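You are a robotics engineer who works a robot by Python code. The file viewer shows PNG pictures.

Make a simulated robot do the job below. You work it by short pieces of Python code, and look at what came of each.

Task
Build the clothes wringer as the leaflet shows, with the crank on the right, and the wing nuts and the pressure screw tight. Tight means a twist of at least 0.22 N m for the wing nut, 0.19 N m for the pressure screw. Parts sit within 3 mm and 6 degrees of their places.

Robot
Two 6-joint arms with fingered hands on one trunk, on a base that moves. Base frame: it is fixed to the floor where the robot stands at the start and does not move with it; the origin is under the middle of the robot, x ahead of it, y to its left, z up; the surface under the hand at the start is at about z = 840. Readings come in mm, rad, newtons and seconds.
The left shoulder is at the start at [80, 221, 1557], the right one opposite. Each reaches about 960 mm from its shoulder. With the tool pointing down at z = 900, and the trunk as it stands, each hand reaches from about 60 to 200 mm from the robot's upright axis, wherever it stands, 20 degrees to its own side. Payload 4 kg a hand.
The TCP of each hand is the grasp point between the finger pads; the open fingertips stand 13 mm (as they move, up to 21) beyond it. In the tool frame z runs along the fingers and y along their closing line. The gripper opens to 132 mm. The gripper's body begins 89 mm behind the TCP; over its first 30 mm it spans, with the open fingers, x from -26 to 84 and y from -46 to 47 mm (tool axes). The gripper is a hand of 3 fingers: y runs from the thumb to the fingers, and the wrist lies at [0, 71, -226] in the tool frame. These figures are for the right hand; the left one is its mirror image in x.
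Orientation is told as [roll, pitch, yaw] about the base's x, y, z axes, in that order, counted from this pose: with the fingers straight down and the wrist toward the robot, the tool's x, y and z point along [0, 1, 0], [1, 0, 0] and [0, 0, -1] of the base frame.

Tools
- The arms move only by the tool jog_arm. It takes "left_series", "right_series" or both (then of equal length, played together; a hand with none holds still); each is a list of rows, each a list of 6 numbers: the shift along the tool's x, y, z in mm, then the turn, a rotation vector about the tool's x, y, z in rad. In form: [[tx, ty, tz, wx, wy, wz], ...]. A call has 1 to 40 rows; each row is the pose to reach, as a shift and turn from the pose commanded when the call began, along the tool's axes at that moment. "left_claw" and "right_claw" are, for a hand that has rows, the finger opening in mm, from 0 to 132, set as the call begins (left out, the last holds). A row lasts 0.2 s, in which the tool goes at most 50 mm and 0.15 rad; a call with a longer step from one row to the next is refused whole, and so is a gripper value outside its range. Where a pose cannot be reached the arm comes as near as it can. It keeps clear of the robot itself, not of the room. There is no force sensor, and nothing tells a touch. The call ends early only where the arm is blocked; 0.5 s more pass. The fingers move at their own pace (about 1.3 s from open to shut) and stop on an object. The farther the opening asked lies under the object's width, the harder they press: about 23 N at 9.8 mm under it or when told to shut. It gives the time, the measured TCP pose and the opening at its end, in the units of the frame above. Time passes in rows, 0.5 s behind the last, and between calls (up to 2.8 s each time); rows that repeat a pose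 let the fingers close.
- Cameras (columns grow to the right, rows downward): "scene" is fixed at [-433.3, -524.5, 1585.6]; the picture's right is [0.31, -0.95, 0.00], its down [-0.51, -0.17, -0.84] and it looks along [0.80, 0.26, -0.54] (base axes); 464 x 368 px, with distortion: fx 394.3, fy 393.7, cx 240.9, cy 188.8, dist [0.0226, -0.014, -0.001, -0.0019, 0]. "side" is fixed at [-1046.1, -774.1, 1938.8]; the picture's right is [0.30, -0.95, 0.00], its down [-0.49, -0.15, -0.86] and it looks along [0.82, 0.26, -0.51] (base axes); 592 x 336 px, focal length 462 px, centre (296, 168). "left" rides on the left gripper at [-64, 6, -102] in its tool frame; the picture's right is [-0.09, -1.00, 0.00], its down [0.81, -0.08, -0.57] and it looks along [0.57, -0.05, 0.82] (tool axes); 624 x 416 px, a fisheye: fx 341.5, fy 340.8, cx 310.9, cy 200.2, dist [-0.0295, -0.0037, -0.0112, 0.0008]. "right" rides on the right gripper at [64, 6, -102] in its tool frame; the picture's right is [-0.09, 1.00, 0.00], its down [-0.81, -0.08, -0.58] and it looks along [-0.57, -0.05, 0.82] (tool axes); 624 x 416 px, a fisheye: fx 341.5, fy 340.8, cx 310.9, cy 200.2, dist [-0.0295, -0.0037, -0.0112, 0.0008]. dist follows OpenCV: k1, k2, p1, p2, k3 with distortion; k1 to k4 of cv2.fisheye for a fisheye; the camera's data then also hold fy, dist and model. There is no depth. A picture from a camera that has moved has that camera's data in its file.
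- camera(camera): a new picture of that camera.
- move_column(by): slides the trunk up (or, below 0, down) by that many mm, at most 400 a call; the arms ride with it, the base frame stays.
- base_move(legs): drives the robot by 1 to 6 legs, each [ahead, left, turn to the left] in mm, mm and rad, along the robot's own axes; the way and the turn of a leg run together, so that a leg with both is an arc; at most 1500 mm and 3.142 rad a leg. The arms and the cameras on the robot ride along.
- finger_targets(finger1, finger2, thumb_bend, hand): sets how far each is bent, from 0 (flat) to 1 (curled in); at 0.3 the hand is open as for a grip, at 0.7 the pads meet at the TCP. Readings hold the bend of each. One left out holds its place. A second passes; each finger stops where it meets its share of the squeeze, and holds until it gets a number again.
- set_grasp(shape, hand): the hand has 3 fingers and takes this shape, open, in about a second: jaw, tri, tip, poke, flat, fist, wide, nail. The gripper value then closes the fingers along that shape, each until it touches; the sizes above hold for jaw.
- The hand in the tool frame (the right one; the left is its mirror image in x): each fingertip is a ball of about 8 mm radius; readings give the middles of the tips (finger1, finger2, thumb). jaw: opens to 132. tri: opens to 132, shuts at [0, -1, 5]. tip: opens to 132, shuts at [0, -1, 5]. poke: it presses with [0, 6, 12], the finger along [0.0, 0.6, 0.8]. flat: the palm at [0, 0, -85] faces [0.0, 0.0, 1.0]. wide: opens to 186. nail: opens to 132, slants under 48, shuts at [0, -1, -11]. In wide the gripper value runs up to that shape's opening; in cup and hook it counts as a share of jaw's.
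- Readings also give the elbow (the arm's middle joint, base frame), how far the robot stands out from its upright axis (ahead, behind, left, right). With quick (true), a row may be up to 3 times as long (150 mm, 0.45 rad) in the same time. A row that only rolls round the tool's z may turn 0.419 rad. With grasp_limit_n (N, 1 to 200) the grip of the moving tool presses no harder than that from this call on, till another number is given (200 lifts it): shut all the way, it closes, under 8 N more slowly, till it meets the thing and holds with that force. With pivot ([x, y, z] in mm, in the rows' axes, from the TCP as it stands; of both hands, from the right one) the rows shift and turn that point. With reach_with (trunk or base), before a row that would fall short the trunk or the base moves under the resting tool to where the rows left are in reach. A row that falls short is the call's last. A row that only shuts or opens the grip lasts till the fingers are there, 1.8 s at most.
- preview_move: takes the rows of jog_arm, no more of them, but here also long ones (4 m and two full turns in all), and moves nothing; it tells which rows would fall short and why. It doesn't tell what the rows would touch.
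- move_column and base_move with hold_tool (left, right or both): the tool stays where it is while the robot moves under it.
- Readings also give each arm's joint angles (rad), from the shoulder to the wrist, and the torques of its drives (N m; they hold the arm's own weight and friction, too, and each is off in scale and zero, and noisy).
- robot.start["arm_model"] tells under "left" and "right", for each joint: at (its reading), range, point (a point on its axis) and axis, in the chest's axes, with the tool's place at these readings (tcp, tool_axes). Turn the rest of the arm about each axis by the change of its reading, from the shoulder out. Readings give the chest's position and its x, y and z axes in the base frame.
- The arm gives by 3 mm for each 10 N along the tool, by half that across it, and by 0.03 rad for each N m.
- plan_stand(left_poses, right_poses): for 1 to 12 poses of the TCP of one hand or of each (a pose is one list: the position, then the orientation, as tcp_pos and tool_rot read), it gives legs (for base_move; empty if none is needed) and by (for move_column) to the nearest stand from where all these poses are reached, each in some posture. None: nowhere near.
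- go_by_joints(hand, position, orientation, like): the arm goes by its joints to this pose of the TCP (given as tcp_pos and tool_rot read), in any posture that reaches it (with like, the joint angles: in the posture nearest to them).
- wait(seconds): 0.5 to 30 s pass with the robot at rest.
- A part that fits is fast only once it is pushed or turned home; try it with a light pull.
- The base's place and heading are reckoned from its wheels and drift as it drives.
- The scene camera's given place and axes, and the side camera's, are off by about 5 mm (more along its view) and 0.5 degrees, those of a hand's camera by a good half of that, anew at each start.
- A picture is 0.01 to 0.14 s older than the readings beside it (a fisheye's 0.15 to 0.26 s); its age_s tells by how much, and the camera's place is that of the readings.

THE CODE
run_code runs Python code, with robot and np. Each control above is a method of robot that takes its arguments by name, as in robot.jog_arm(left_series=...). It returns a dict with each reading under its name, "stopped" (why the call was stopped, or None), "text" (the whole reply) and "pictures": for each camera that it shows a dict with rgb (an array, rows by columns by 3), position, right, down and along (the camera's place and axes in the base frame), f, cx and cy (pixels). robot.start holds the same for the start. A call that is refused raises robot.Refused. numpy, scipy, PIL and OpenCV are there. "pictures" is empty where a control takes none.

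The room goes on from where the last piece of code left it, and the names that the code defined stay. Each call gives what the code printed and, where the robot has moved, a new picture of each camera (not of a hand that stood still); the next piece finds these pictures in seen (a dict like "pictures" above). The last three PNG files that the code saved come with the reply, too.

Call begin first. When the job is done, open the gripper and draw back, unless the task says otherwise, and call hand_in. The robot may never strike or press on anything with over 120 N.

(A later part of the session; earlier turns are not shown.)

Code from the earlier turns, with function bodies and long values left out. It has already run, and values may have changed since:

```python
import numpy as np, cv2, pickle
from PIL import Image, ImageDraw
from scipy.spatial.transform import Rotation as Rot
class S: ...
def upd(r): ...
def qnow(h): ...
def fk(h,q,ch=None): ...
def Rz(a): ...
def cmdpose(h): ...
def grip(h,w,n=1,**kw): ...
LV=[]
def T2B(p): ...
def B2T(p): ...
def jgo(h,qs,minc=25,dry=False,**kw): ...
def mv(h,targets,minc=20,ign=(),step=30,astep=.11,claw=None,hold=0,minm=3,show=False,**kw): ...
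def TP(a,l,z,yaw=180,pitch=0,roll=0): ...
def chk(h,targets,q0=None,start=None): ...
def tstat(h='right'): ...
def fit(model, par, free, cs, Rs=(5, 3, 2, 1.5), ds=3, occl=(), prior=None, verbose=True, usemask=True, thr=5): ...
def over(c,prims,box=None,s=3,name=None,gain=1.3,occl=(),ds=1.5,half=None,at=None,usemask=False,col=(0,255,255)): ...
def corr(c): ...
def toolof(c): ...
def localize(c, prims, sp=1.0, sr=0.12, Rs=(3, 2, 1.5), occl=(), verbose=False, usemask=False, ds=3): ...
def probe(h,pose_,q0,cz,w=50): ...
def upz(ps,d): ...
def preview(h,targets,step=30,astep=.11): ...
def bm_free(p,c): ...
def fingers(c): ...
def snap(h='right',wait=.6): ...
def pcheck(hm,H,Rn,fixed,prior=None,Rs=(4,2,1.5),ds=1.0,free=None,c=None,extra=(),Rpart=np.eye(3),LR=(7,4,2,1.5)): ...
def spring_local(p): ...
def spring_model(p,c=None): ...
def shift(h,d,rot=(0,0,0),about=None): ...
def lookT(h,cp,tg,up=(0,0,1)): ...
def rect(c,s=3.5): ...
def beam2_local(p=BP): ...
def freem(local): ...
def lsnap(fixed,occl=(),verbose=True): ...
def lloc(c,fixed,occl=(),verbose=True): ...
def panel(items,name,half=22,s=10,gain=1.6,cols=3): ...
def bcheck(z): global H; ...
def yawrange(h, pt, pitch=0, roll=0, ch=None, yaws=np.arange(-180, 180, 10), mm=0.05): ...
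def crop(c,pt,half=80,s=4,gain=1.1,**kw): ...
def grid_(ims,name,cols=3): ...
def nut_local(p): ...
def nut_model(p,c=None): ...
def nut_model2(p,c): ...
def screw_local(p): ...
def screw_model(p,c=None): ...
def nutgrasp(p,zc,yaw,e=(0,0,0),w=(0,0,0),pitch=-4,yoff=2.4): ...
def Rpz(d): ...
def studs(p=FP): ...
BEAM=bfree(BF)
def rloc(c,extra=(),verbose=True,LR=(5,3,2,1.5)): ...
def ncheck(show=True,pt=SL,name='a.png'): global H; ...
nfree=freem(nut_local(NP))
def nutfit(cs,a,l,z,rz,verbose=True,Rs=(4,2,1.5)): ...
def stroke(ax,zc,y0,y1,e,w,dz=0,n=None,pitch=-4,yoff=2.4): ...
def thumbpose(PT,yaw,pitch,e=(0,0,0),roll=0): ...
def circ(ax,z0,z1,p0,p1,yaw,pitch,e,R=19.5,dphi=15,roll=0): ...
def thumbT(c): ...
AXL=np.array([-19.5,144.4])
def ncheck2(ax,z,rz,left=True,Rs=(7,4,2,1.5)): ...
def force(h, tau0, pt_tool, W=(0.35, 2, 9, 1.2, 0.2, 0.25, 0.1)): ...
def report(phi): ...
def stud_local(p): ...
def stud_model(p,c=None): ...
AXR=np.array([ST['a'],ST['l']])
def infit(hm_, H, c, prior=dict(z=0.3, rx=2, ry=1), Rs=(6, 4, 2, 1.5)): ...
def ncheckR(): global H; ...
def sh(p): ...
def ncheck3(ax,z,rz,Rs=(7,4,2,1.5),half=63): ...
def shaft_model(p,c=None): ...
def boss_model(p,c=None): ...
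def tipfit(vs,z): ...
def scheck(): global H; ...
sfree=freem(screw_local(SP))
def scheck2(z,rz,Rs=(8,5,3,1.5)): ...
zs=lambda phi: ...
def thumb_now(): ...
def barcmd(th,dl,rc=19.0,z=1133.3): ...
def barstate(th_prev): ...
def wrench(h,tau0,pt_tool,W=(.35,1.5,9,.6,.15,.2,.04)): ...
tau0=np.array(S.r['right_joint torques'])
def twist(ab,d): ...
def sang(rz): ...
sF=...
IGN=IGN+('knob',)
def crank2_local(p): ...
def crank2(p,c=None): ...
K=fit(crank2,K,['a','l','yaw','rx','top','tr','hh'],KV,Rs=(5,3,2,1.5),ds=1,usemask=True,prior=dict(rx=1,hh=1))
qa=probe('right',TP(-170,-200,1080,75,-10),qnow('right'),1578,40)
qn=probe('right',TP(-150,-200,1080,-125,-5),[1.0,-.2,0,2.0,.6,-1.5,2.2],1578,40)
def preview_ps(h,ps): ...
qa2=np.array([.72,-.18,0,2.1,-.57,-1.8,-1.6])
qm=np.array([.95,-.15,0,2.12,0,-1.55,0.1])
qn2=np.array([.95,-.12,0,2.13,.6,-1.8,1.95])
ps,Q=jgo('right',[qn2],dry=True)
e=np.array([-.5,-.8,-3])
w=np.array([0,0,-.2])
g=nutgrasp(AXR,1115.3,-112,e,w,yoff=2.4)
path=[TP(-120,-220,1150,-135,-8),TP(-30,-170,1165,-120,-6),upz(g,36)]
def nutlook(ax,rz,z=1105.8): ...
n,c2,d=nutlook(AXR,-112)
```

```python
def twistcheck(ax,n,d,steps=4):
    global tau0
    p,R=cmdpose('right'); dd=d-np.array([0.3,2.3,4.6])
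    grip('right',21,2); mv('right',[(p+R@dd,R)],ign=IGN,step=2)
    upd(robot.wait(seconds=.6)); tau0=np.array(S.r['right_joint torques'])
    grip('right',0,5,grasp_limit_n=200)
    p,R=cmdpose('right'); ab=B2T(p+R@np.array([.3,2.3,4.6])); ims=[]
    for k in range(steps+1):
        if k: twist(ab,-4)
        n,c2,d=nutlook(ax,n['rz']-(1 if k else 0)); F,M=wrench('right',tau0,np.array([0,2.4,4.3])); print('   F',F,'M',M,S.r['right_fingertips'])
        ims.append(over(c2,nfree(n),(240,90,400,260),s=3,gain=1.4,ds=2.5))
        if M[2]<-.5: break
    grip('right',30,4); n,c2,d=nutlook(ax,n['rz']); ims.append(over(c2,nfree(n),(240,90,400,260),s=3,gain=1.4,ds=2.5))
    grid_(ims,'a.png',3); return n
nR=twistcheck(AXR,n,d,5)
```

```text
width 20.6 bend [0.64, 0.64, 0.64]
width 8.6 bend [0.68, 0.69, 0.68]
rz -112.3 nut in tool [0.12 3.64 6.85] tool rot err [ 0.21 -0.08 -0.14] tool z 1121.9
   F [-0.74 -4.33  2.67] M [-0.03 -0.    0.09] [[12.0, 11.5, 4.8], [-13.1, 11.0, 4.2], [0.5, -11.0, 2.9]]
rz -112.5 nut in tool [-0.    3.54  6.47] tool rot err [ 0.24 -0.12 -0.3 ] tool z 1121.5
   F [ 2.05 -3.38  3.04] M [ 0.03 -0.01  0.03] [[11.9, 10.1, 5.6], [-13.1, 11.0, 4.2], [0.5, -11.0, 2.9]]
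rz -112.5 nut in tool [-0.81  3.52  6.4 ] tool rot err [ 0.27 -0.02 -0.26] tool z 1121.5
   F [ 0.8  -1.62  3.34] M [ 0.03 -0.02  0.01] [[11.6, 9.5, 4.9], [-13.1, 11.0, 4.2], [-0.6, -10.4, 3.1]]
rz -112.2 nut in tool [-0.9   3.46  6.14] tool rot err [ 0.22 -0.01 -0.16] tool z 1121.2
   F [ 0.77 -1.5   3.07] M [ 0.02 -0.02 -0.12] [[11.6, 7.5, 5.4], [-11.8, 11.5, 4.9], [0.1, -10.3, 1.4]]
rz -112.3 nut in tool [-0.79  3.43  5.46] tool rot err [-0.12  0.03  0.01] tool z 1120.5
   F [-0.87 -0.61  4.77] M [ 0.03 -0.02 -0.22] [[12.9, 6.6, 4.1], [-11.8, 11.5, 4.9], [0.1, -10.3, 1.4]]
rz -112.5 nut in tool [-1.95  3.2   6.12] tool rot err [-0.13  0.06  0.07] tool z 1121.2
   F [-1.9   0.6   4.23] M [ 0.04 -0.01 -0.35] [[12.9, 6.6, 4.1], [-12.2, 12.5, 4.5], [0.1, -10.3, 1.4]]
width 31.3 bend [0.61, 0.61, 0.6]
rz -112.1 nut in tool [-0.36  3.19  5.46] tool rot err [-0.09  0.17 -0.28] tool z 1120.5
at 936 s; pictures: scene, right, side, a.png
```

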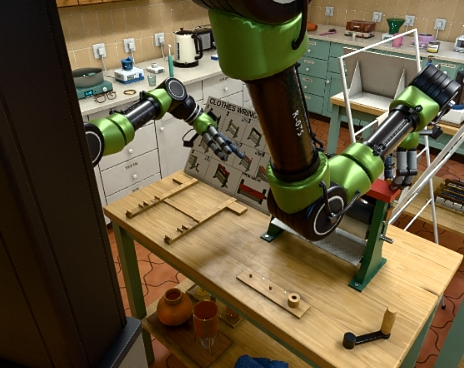

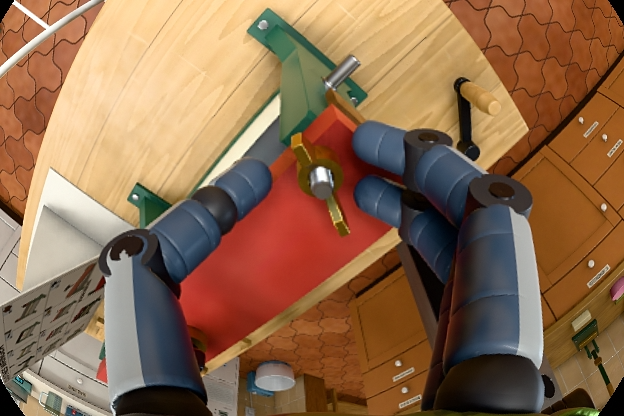

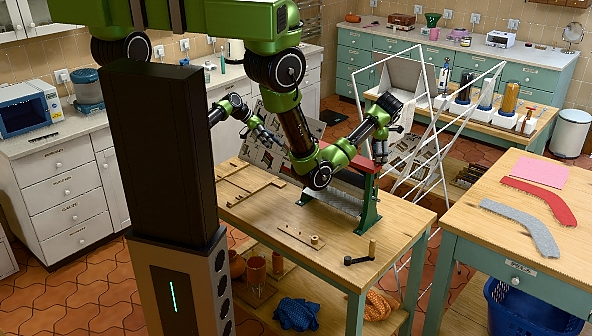

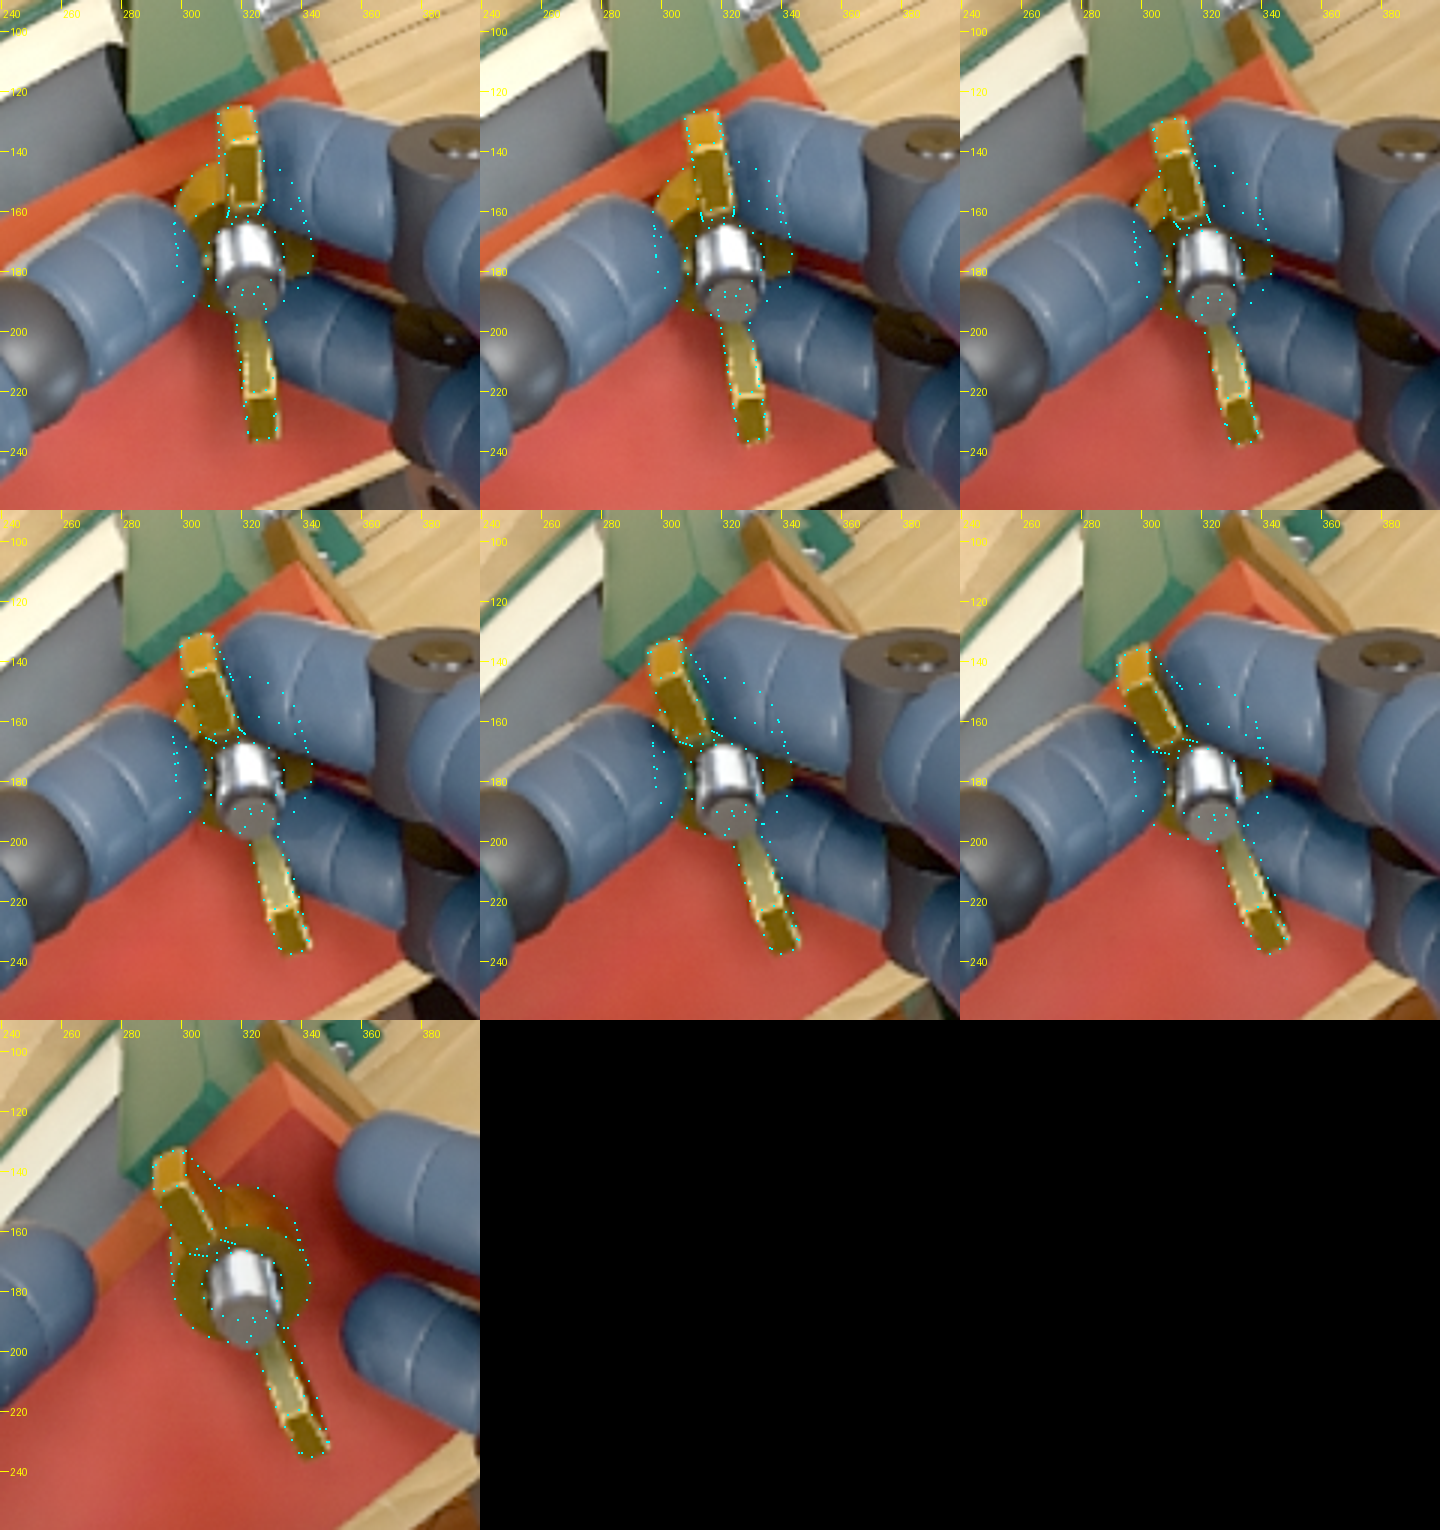

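```python
n,c2,d=nutlook(AXR,nR['rz']); nR=twistcheck(AXR,n,d,4)
```

```text
rz -112.0 nut in tool [-0.34  3.19  5.4 ] tool rot err [-0.1   0.17 -0.26] tool z 1120.4
width 20.5 bend [0.62, 0.64, 0.64]
width 11.7 bend [0.71, 0.66, 0.68]
rz -112.4 nut in tool [-1.74  4.11  4.7 ] tool rot err [-0.07 -0.23 -0.45] tool z 1119.7
   F [-11.41  -4.42   1.87] M [-0.09  0.03  0.15] [[12.4, 6.9, 0.8], [-12.1, 15.2, 5.1], [0.4, -11.5, 3.0]]
rz -112.7 nut in tool [-2.12  4.06  5.1 ] tool rot err [ 0.14 -0.05 -0.01] tool z 1120.1
   F [-9.56 -3.18  1.07] M [-0.06  0.03 -0.25] [[12.4, 6.9, 0.8], [-12.1, 15.2, 5.1], [-0.2, -10.2, 2.6]]
rz -112.8 nut in tool [-2.41  4.41  5.51] tool rot err [-0.04 -0.25  0.38] tool z 1120.5
   F [-9.04 -2.06  2.9 ] M [-0.06  0.02 -0.46] [[12.3, 6.2, 1.6], [-11.9, 15.2, 4.2], [-0.2, -10.2, 2.6]]
rz -113.1 nut in tool [-2.83  4.38  5.6 ] tool rot err [-0.2  -0.27  0.36] tool z 1120.6
   F [-12.3   -1.95   2.38] M [-0.03  0.   -0.46] [[11.5, 4.9, 0.5], [-11.6, 17.0, 4.5], [-0.2, -10.2, 2.6]]
rz -112.9 nut in tool [-3.81  3.98  5.97] tool rot err [-0.18 -0.15  0.29] tool z 1121.0
   F [-13.55   2.08   3.58] M [-0.05  0.03 -0.54] [[12.2, 4.0, -0.1], [-11.6, 17.0, 4.5], [-0.2, -10.2, 2.6]]
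width 29.8 bend [0.61, 0.61, 0.61]
rz -112.4 nut in tool [0.06 2.21 5.2 ] tool rot err [ 0.01  0.09 -0.25] tool z 1120.3
at 949 s; pictures: scene, right, side, a.png
```

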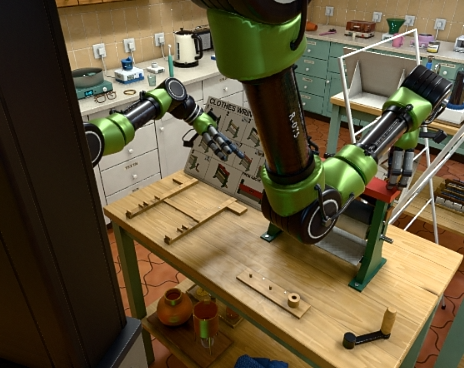

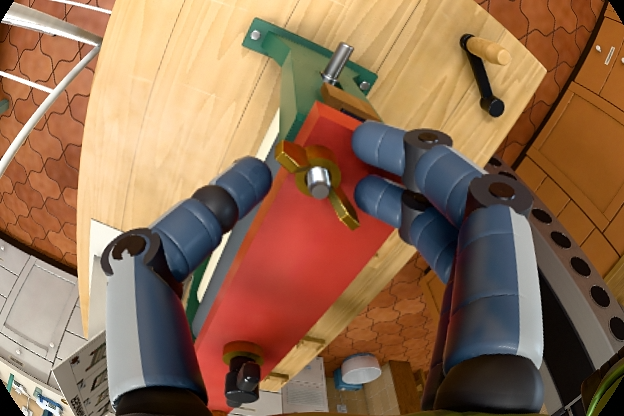

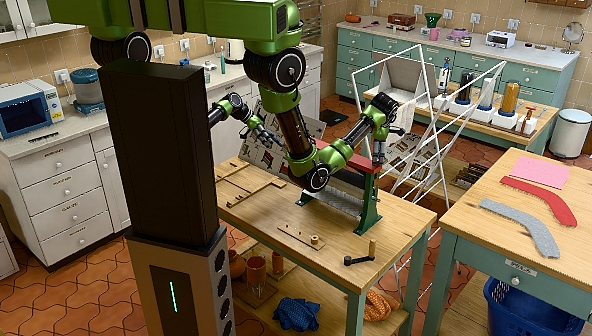

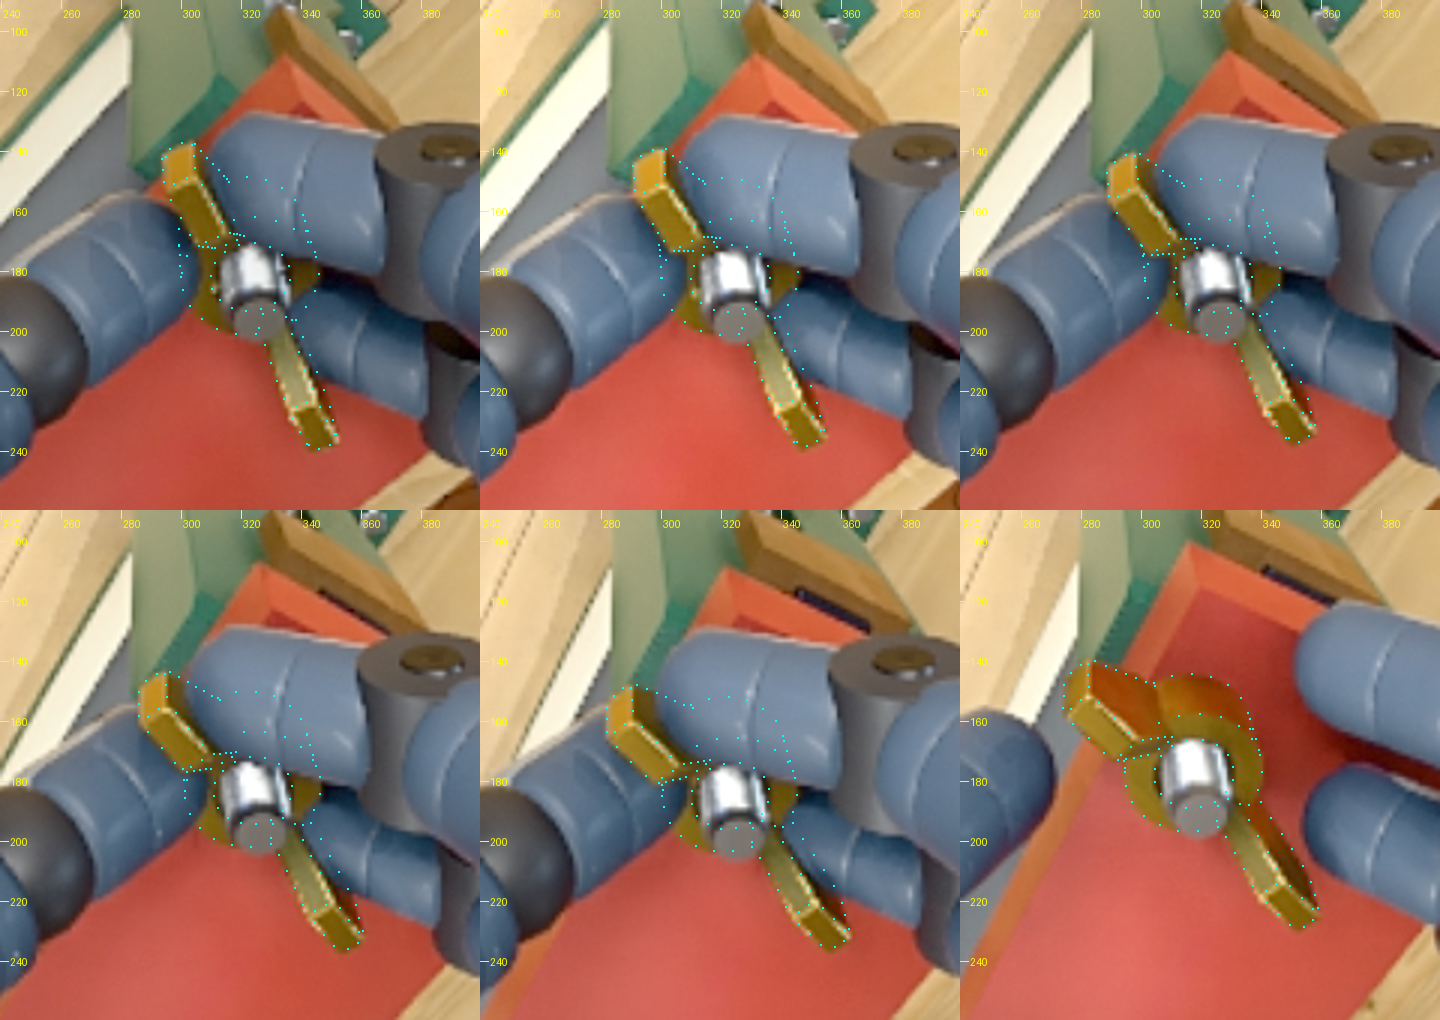

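```python
mv('right',[shift('right',[0,0,42])],ign=IGN,step=8)
e=np.array([0,-.5,-2.5]); g=nutgrasp(AXL,1115.3,-88,e,w,yoff=2.4)
path=[TP(10,-120,1185,-140,-6),TP(0,0,1190,-122,-6),TP(-15,120,1180,-100,-6),upz(g,38)]
chk('right',path+[g]); preview('right',path+[g])
mv('right',path,ign=('nutR','postR','nutL','postL'),claw=30,show=True); mv('right',[upz(g,5)],ign=IGN,step=6)
n,c2,d=nutlook(AXL,-83); over(c2,nfree(n),(220,90,420,270),s=5,gain=1.3,ds=1.5,name='a.png')
```

```text
[  10. -120. 1185.] [ 0.52  0.3   0.    1.94  0.42 -1.79  2.52] lim 22 nutR 30
[   0.    0. 1190.] [ 0.27  0.31  0.    1.94  0.45 -1.82  2.48] lim 19 knob 30
[ -15.  120. 1180.] [ 0.03  0.37  0.    1.82  0.51 -1.81  2.35] lim 19 knob 31
[ -19.59  147.59 1159.92] [-0.01  0.37  0.    1.74  0.6  -1.81  2.18] lim 20 nutL 16
[ -19.59  147.59 1121.92] [-0.01  0.34  0.    1.68  0.59 -1.72  2.12] lim 24 nutL -11
every row is in reach
{'table': 306, 'parts': 298, 'postL': 22, 'postR': 35, 'tray': 222, 'rollers': 68, 'rack': 203, 'screw': 295, 'crank': 286, 'table2': 435, 'beam': 39, 'nutL': 16, 'nutR': 30, 'knob': 30, 'crankhub': 303, 'leaf': 188, 'other': 108, 'lim': 19}
rz -82.9 nut in tool [-0.19  1.21  8.54] tool rot err [ 0.13  0.15 -0.46] tool z 1123.7
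at 957 s; pictures: scene, right, side, a.png
```

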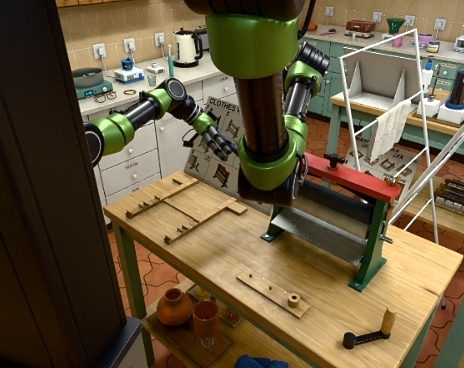

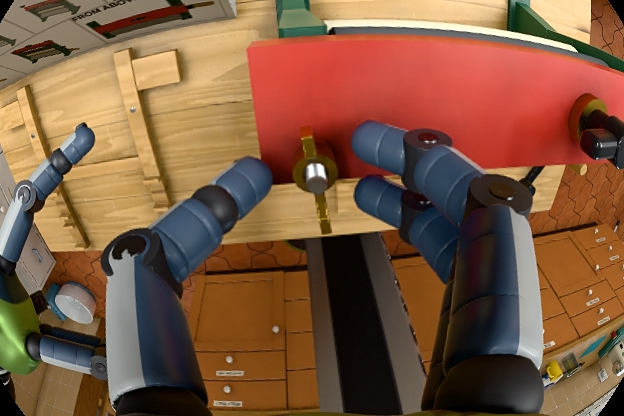

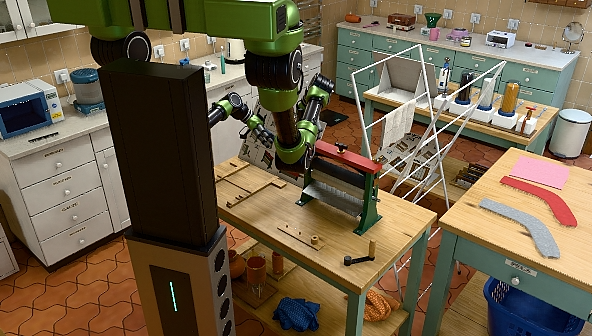

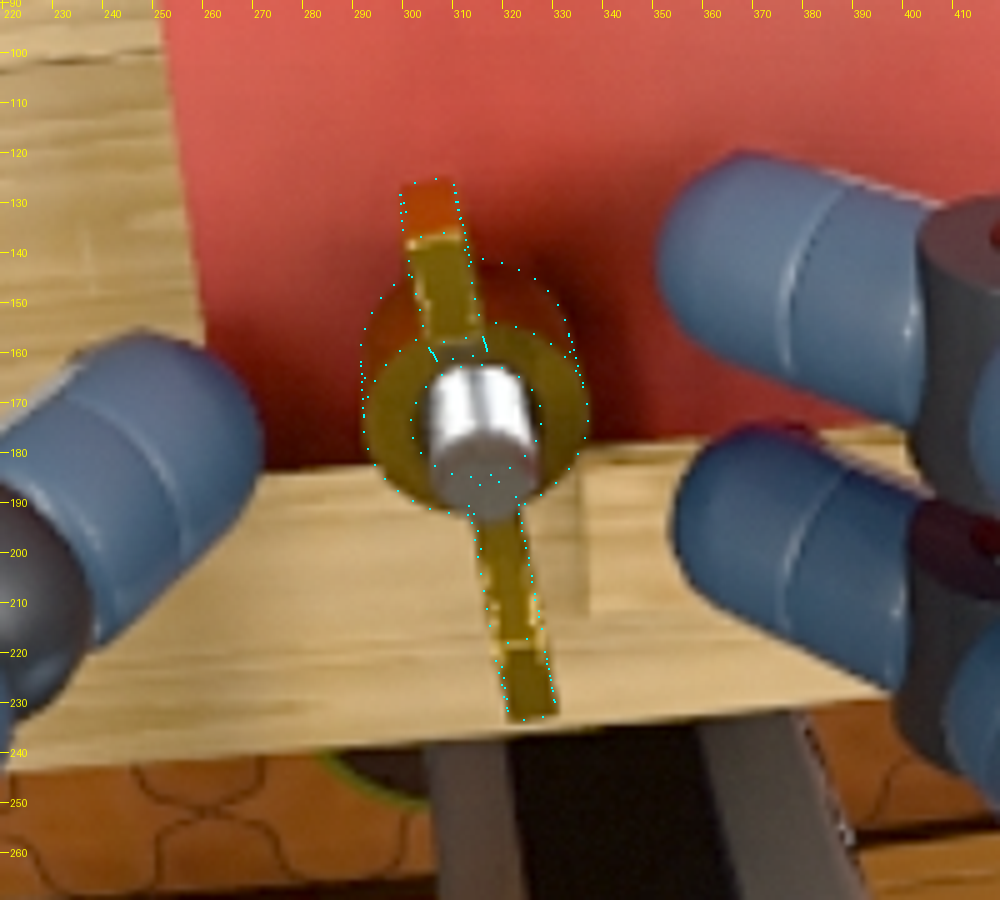

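```python
nL=twistcheck(AXL,n,d+np.array([0,.6,.3]),6)
```

```text
width 19.8 bend [0.64, 0.64, 0.64]
width 12.7 bend [0.69, 0.67, 0.65]
rz -83.0 nut in tool [-0.42  4.25  6.09] tool rot err [ 0.77 -0.   -0.44] tool z 1121.1
   F [-1.81 -6.69  0.99] M [-0.13 -0.06  0.06] [[12.2, 9.6, 3.5], [-11.2, 12.9, 5.1], [0.2, -15.9, 4.0]]
rz -83.2 nut in tool [-0.33  4.18  6.1 ] tool rot err [0.92 0.14 0.72] tool z 1121.2
   F [-2.19 -5.01  0.22] M [-0.15 -0.08 -0.6 ] [[12.2, 9.6, 3.5], [-11.2, 12.9, 5.1], [0.2, -15.9, 4.0]]
width 27.7 bend [0.62, 0.62, 0.62]
rz -82.6 nut in tool [0.17 2.31 4.96] tool rot err [ 0.22 -0.05 -0.17] tool z 1120.1
at 974 s; pictures: scene, right, side, a.png
```

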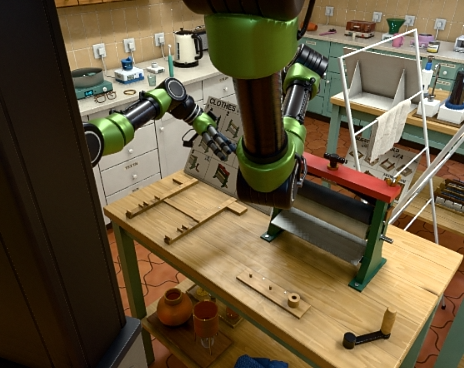

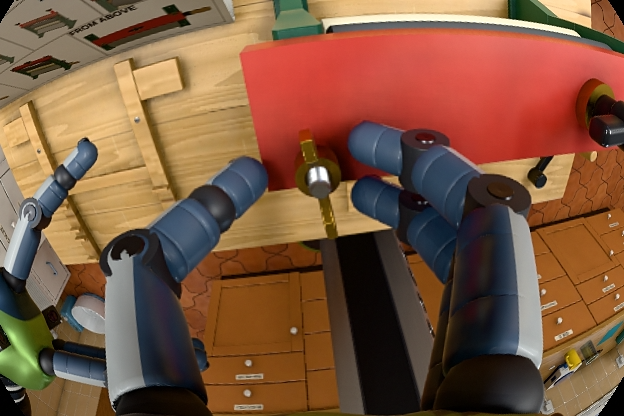

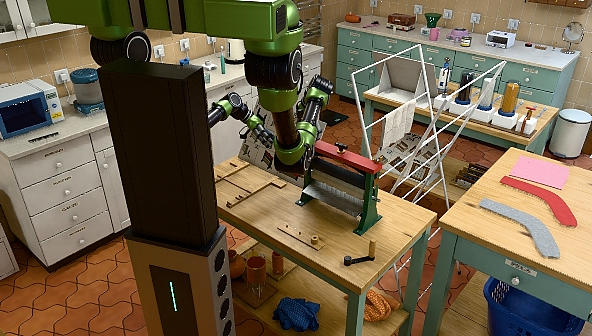

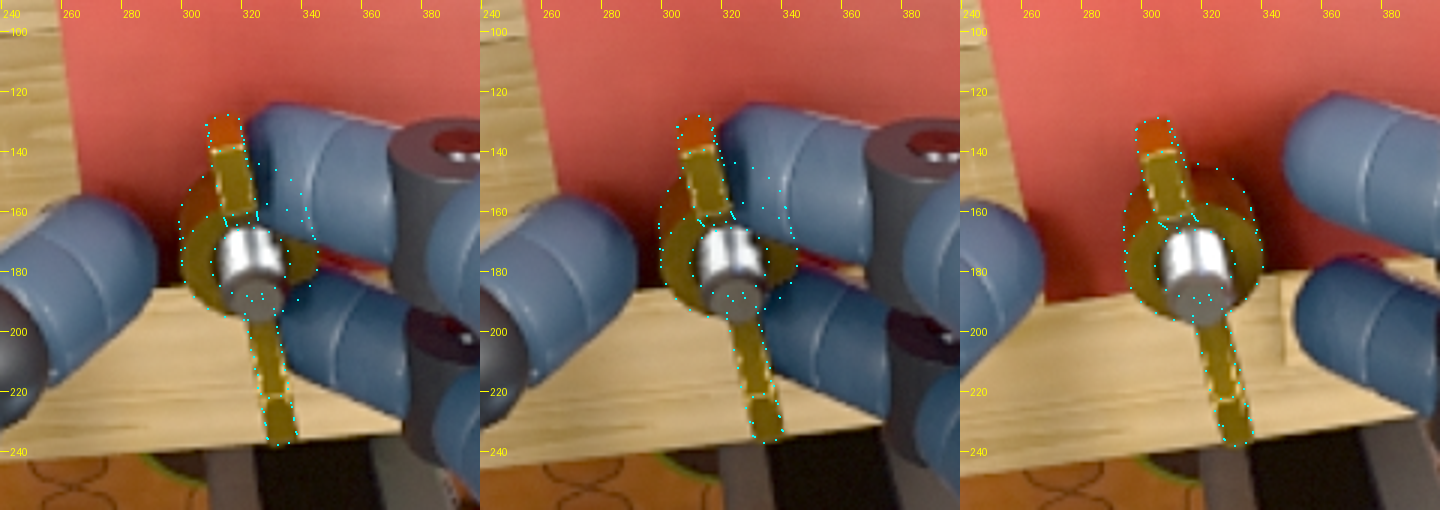

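```python
n,c2,d=nutlook(AXL,-83); nL=twistcheck(AXL,n,d+np.array([0,.2,-1.8]),6)
```

```text
rz -83.0 nut in tool [0.3  2.58 5.27] tool rot err [ 0.21 -0.06 -0.15] tool z 1120.4
width 19.9 bend [0.63, 0.63, 0.64]
width 11.1 bend [0.71, 0.68, 0.64]
rz -83.1 nut in tool [-0.1   2.06  6.51] tool rot err [0.64 0.13 0.29] tool z 1121.7
   F [-3.69 -2.16  2.53] M [ 0.03  0.01 -0.33] [[12.2, 6.5, 3.9], [-11.9, 10.8, 4.2], [-0.1, -18.0, 4.7]]
rz -83.2 nut in tool [-0.19  2.46  6.5 ] tool rot err [0.44 0.12 0.57] tool z 1121.6
   F [-3.11  0.05  1.81] M [ 0.01  0.01 -0.75] [[12.2, 6.5, 3.9], [-12.3, 11.6, 5.5], [-0.1, -18.0, 4.7]]
width 29.3 bend [0.61, 0.61, 0.61]
rz -83.0 nut in tool [0.02 2.19 5.5 ] tool rot err [ 0.11 -0.23 -0.36] tool z 1120.6
at 984 s; pictures: scene, right, side, a.png
```

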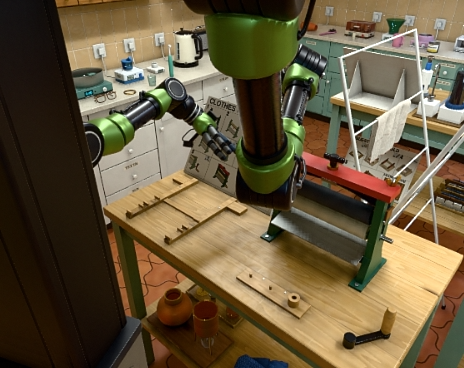

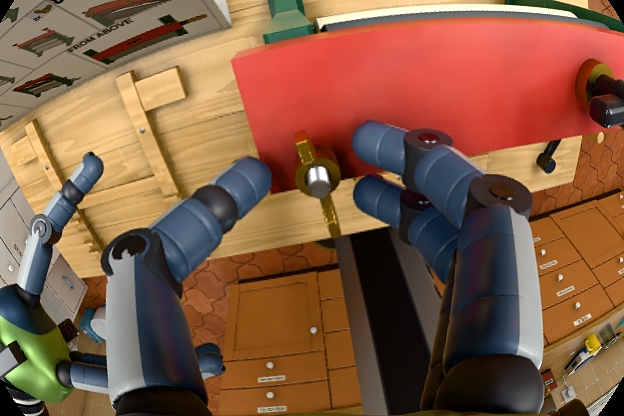

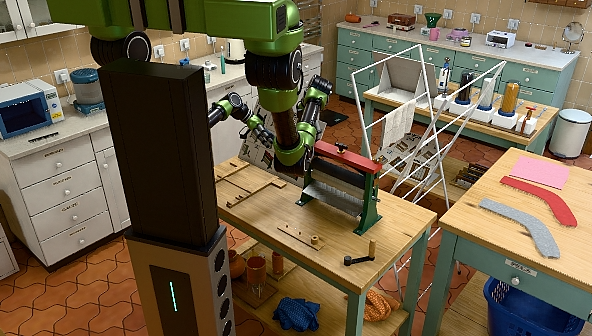

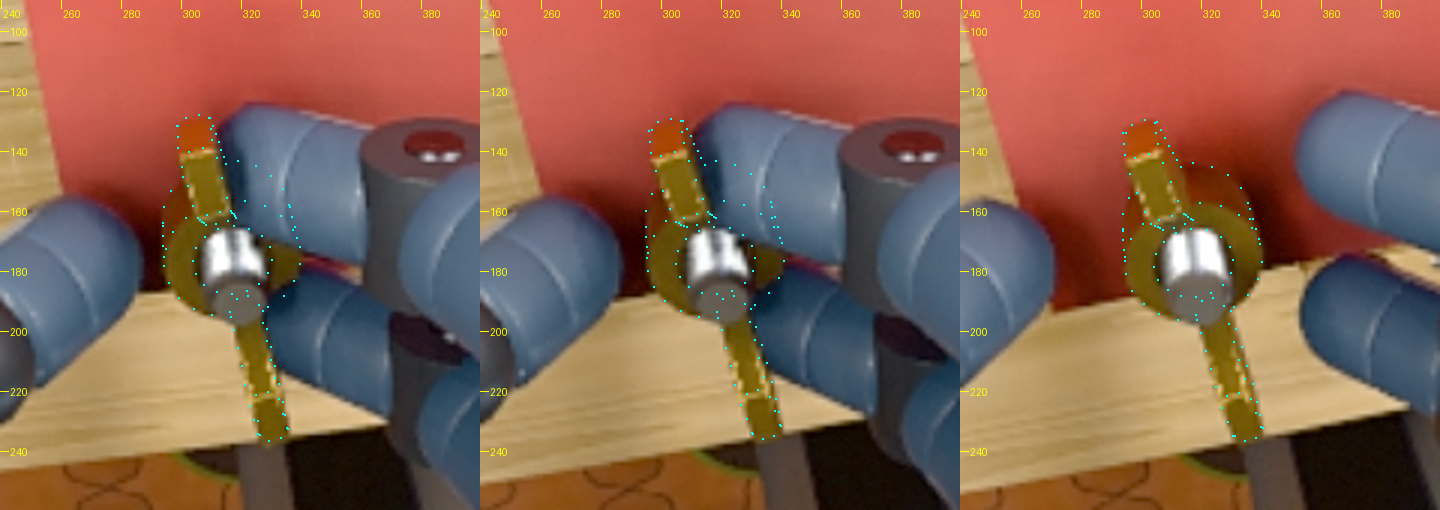

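```python
import inspect
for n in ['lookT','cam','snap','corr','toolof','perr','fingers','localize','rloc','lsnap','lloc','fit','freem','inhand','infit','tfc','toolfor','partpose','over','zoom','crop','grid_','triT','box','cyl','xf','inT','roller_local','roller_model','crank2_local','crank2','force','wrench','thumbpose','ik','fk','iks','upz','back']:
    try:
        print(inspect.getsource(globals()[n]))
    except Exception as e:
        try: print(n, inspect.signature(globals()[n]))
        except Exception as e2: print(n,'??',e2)
tstat('right');tstat('left')
print(K)
print({k:v for k,v in S.obs.items()})
print(IGN)
```

```text
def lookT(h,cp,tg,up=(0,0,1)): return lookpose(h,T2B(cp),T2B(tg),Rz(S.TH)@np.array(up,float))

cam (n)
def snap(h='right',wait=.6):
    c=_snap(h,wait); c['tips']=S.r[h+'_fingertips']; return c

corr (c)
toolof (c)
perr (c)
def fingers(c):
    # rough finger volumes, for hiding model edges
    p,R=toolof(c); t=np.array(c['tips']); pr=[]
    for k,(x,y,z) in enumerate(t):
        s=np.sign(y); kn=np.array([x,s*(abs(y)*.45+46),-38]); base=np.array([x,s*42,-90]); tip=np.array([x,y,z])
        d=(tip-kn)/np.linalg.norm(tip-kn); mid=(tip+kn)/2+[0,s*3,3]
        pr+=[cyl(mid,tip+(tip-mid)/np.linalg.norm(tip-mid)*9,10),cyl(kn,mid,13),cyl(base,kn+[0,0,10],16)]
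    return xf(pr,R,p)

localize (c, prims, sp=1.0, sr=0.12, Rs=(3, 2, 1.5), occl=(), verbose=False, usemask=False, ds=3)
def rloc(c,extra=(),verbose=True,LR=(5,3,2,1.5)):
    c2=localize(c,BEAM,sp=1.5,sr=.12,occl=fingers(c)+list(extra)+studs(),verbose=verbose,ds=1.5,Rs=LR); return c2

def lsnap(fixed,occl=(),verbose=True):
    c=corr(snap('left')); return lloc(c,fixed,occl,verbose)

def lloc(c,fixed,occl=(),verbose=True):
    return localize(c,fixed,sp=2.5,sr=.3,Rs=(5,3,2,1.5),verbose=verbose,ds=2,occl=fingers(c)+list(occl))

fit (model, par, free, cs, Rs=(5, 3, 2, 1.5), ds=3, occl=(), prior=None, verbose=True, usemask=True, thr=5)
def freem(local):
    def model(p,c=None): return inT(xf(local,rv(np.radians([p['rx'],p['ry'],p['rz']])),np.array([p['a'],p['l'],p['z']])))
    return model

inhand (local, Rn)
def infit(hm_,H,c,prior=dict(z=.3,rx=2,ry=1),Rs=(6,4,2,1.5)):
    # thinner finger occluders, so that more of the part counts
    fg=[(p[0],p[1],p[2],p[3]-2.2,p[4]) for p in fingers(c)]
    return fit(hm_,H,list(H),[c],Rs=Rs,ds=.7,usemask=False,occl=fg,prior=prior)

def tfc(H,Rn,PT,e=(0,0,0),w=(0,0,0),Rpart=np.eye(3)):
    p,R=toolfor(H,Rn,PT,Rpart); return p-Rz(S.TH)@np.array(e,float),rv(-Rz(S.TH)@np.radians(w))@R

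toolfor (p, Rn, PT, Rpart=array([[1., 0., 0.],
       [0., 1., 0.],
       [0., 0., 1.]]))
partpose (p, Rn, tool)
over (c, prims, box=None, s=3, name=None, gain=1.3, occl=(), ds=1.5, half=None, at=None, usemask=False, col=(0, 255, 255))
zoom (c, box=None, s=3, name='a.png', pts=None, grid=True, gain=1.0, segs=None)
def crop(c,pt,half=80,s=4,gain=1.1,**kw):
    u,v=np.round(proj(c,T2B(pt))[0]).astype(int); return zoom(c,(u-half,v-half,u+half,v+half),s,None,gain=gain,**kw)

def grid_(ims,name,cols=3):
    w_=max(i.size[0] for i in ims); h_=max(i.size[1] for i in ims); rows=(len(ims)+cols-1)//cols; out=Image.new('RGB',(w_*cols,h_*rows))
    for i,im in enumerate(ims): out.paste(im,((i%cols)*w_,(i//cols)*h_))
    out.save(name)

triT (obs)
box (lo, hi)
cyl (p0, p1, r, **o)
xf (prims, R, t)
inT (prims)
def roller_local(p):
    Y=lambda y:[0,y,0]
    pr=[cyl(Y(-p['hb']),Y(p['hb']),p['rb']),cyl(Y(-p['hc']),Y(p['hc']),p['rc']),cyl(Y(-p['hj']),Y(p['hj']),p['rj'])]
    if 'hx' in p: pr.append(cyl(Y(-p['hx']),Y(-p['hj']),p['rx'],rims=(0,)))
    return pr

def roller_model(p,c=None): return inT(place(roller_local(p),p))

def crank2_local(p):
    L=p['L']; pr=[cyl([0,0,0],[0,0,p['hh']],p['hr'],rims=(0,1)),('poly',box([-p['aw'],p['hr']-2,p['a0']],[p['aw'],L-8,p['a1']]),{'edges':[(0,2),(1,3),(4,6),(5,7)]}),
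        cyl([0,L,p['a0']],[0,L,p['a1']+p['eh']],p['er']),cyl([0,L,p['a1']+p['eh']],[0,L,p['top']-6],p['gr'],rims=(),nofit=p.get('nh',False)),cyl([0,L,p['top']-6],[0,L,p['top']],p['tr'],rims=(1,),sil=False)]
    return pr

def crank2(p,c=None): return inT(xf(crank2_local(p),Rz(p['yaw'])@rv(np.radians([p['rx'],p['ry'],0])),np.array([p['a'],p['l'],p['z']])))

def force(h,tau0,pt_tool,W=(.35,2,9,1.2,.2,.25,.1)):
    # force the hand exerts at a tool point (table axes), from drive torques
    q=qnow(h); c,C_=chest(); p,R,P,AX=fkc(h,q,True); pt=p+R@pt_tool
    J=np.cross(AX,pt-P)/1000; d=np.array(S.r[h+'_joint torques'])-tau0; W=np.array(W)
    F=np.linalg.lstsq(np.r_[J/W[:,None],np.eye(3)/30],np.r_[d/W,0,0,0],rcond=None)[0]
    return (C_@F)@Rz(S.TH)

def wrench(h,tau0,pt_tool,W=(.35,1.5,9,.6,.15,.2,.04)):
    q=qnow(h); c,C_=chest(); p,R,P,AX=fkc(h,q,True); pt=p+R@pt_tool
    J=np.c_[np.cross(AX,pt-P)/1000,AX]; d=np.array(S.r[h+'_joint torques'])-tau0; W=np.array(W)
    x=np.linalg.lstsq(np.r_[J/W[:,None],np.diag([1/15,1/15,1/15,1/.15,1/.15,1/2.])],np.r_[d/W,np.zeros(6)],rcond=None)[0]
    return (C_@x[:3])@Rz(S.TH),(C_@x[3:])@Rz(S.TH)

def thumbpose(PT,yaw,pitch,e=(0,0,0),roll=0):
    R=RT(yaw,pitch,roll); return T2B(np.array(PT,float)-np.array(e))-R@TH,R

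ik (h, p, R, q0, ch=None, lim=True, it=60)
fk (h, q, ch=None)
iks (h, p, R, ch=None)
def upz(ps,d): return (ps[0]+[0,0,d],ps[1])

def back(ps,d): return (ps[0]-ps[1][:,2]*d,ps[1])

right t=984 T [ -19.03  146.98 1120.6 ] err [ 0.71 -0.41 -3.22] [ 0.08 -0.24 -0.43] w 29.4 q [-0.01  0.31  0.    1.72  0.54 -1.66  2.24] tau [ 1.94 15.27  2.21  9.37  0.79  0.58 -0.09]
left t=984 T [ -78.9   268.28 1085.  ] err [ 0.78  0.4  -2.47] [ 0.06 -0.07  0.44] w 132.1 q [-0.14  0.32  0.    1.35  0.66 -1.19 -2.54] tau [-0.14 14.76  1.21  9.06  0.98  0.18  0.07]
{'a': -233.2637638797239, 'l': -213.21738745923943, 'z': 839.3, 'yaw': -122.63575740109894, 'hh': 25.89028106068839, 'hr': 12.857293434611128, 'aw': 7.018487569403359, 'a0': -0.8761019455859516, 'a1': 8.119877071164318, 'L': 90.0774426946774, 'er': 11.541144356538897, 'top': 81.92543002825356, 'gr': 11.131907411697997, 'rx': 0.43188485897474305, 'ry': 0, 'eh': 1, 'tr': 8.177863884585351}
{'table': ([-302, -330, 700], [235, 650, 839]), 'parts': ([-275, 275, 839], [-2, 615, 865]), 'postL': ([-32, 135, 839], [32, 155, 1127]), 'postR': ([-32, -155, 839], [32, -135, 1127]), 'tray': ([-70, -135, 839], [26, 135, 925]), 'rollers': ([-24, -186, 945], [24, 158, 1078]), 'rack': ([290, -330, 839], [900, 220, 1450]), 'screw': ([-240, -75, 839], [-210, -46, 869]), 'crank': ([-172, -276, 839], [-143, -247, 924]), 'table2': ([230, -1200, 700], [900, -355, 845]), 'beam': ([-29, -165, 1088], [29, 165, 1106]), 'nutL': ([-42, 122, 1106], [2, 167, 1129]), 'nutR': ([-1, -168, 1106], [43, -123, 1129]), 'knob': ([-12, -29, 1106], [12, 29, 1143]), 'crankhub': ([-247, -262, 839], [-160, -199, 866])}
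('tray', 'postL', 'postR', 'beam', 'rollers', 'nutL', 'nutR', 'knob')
at 984 s; pictures: none, as the robot has not moved
```

```python
mv('right',[shift('right',[0,0,25]),shift('right',[0,0,48])],ign=IGN,step=12)
tstat('right')
import glob,os
print(sorted(glob.glob('*.png'),key=os.path.getmtime)[:200])
```

```text
right t=985 T [ -19.26  146.77 1168.9 ] err [ 0.47 -0.62 -2.92] [ 0.08 -0.24 -0.43] w 29.3 q [-0.01  0.36  0.    1.8   0.55 -1.77  2.31] tau [ 1.73 16.81  2.43  9.34  0.86  0.52 -0.01]
['c.png', 'b.png', 'a.png']
at 985 s; pictures: scene, right, side
```

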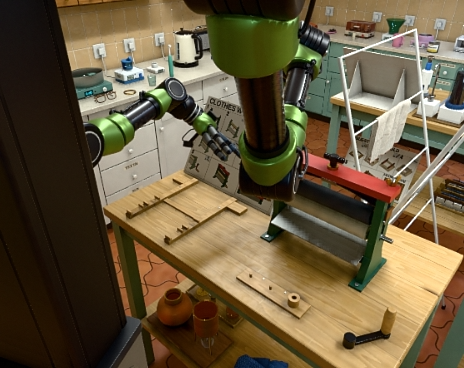

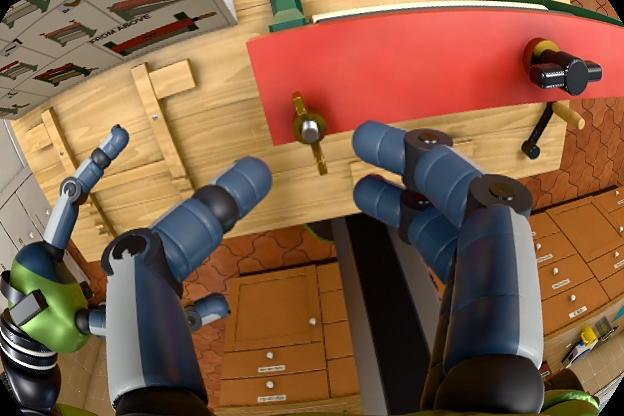

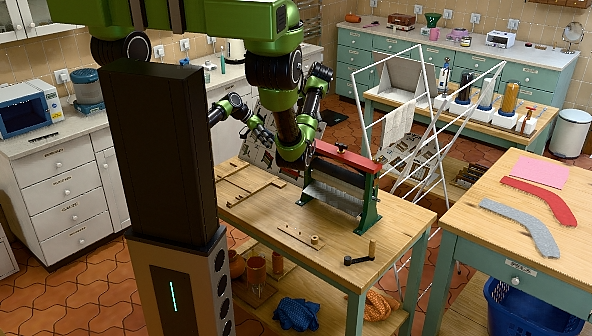

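```python
L_=[]
for k,v in list(globals().items()):
    if isinstance(v,dict) and 'rgb' in v and 'position' in v:
        L_.append((k,np.round(B2T(np.array(v['position']))).tolist(),np.round(np.array(v['along'])@Rz(S.TH),2).tolist(),v['rgb'].shape[1]))
    elif isinstance(v,(list,tuple)) and len(v) and isinstance(v[0],dict) and 'rgb' in v[0]:
        for i,u in enumerate(v):
            if isinstance(u,dict) and 'rgb' in u: L_.append((k+'[%d]'%i,np.round(B2T(np.array(u['position']))).tolist(),np.round(np.array(u['along'])@Rz(S.TH),2).tolist(),u['rgb'].shape[1]))
print(len(L_))
for x in L_[:70]: print(x)
print([k for k in vars(S)])
```

```text
79
('v', [-196.0, 99.0, 1081.0], [0.89, -0.44, -0.15], 624)
('sc', [-804.0, -396.0, 1586.0], [0.63, 0.56, -0.54], 464)
('sd', [-1267.0, -868.0, 1939.0], [0.65, 0.56, -0.51], 592)
('c', [-111.0, -135.0, 1169.0], [0.91, -0.08, -0.4], 624)
('c1', [143.0, -40.0, 1041.0], [0.07, 0.57, -0.82], 624)
('LV[0]', [-74.0, 473.0, 1086.0], [0.73, 0.3, -0.61], 624)
('LV[1]', [-58.0, 403.0, 1110.0], [0.82, 0.03, -0.57], 624)
('LV[2]', [-48.0, 348.0, 1128.0], [0.77, -0.33, -0.55], 624)
('c2', [46.0, 146.0, 1224.0], [-0.57, 0.02, -0.82], 624)
('cs[0]', [-89.0, 88.0, 1265.0], [-0.02, 0.58, -0.82], 624)
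('cs[1]', [-128.0, 380.0, 1093.0], [0.43, -0.9, -0.04], 624)
('fv[0]', [-150.0, 42.0, 1295.0], [0.15, 0.56, -0.82], 624)
('fv[1]', [-38.0, 50.0, 1294.0], [0.05, 0.57, -0.82], 624)
('fv[2]', [2.0, -41.0, 1294.0], [0.15, 0.55, -0.82], 624)
('fv[3]', [-43.0, -118.0, 1294.0], [0.2, 0.55, -0.81], 624)
('fv[4]', [-59.0, -230.0, 1293.0], [0.33, 0.47, -0.82], 624)
('fv[5]', [-155.0, -228.0, 1274.0], [0.62, 0.45, -0.64], 624)
('fv[6]', [-225.0, -138.0, 1208.0], [0.93, 0.11, -0.34], 624)
('fv[7]', [-222.0, -10.0, 1207.0], [0.94, 0.1, -0.34], 624)
('fv[8]', [-227.0, -107.0, 1230.0], [0.58, 0.41, -0.7], 624)
('fv[9]', [-229.0, 257.0, 1142.0], [0.61, 0.36, -0.71], 624)
('rvw[0]', [-150.0, 42.0, 1295.0], [0.15, 0.56, -0.82], 624)
('rvw[1]', [-38.0, 50.0, 1294.0], [0.05, 0.57, -0.82], 624)
('rvw[2]', [-211.0, -3.0, 1114.0], [0.15, 0.56, -0.82], 624)
('rvw[3]', [-215.0, 126.0, 1093.0], [0.05, 0.57, -0.82], 624)
('rvw[4]', [-245.0, 125.0, 1034.0], [0.06, 0.76, -0.64], 624)
('rvw[5]', [-146.0, 215.0, 1113.0], [0.06, 0.57, -0.82], 624)
('rvw[6]', [-145.0, 375.0, 1114.0], [0.06, 0.57, -0.82], 624)
('rvw[7]', [-207.0, 373.0, 1153.0], [0.41, 0.4, -0.82], 624)
('rvw[8]', [-229.0, 257.0, 1142.0], [0.61, 0.36, -0.71], 624)
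('cg', [-309.0, 376.0, 957.0], [0.51, 0.57, -0.64], 624)
('sv[0]', [-150.0, 42.0, 1295.0], [0.15, 0.56, -0.82], 624)
('sv[1]', [-38.0, 50.0, 1294.0], [0.05, 0.57, -0.82], 624)
('sv[2]', [-146.0, 215.0, 1113.0], [0.06, 0.57, -0.82], 624)
('sv[3]', [-145.0, 375.0, 1114.0], [0.06, 0.57, -0.82], 624)
('sv[4]', [-207.0, 373.0, 1153.0], [0.41, 0.4, -0.82], 624)
('sv[5]', [-229.0, 257.0, 1142.0], [0.61, 0.36, -0.71], 624)
('cv[0]', [2.0, -41.0, 1294.0], [0.15, 0.55, -0.82], 624)
('cv[1]', [-43.0, -118.0, 1294.0], [0.2, 0.55, -0.81], 624)
('cv[2]', [-225.0, -138.0, 1208.0], [0.93, 0.11, -0.34], 624)
('cv[3]', [-222.0, -10.0, 1207.0], [0.94, 0.1, -0.34], 624)
('cv[4]', [-227.0, -107.0, 1230.0], [0.58, 0.41, -0.7], 624)
('cv[5]', [-227.0, -196.0, 1124.0], [0.41, 0.41, -0.82], 624)
('c0', [-220.0, 10.0, 965.0], [-0.0, 0.58, -0.82], 624)
('c3', [-211.0, -217.0, 1012.0], [0.44, -0.38, -0.82], 624)
('cl', [-278.0, 172.0, 1077.0], [0.85, -0.51, -0.09], 624)
('Lp[0]', [-168.0, 341.0, 1218.0], [0.48, -0.73, -0.48], 624)
('Lp[1]', [-129.0, 380.0, 1099.0], [0.43, -0.9, -0.03], 624)
('Lp[2]', [-57.0, 359.0, 1082.0], [0.27, -0.96, 0.11], 624)
('Lp[3]', [-229.0, 269.0, 1130.0], [0.72, -0.66, -0.22], 624)
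('Lp[4]', [-278.0, 169.0, 1088.0], [0.85, -0.52, -0.1], 624)
('cc', [-278.0, 169.0, 1088.0], [0.85, -0.52, -0.1], 624)
('cr', [-10.0, -64.0, 1290.0], [0.12, 0.56, -0.82], 624)
('V[0]', [-56.0, 360.0, 1075.0], [0.27, -0.96, 0.11], 624)
('V[1]', [-129.0, 380.0, 1094.0], [0.43, -0.9, -0.04], 624)
('V[2]', [-276.0, 170.0, 1082.0], [0.85, -0.51, -0.1], 624)
('NV[0]', [-235.0, -123.0, 1035.0], [0.11, 0.57, -0.81], 624)
('NV[1]', [-233.0, -53.0, 1000.0], [0.07, 0.57, -0.82], 624)
('NV[2]', [-230.0, 17.0, 992.0], [0.05, 0.57, -0.82], 624)
('NV[3]', [-275.0, 39.0, 991.0], [0.45, 0.37, -0.82], 624)
('NV[4]', [-290.0, 87.0, 1002.0], [0.58, -0.05, -0.81], 624)
('NV[5]', [-337.0, 66.0, 967.0], [0.86, -0.06, -0.5], 624)
('NV[6]', [-332.0, -45.0, 1013.0], [0.82, -0.05, -0.57], 624)
('vs[0]', [-233.0, -53.0, 1000.0], [0.07, 0.57, -0.82], 624)
('vs[1]', [-230.0, 17.0, 992.0], [0.05, 0.57, -0.82], 624)
('vs[2]', [-275.0, 39.0, 991.0], [0.45, 0.37, -0.82], 624)
('vs[3]', [-290.0, 87.0, 1002.0], [0.58, -0.05, -0.81], 624)
('vs[4]', [-337.0, 66.0, 967.0], [0.86, -0.06, -0.5], 624)
('v1', [-128.0, 380.0, 1093.0], [0.43, -0.9, -0.04], 624)
('v2', [-277.0, 169.0, 1082.0], [0.85, -0.52, -0.1], 624)
['__module__', '__firstlineno__', '__static_attributes__', '__dict__', '__weakref__', '__doc__', 'r', 'cmd', 'last', 'ok', 'obs', 'FC', 'TH', 'leaf', 'pics', 'n', 'mc', 'mount', 'CP', 'CR', 'e', 'w']
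at 985 s; pictures: none, as the robot has not moved
```

```python
print(type(S.leaf), S.leaf if not isinstance(S.leaf,np.ndarray) or S.leaf.size<50 else S.leaf.shape)
ims=[Image.fromarray(np.ascontiguousarray(LV[i]['rgb'])).resize((1248,832),Image.LANCZOS) for i in range(3)]
ims[0].save('a.png');ims[1].save('b.png');ims[2].save('c.png')
```

```text
<class 'tuple'> (array([100.88, 412.  , 970.  ]), array([-0.01, -1.  ,  0.  ]), array([ 0.5 , -0.01,  0.87]), array([-0.87,  0.01,  0.5 ]))
at 985 s; pictures: a.png, b.png, c.png
```

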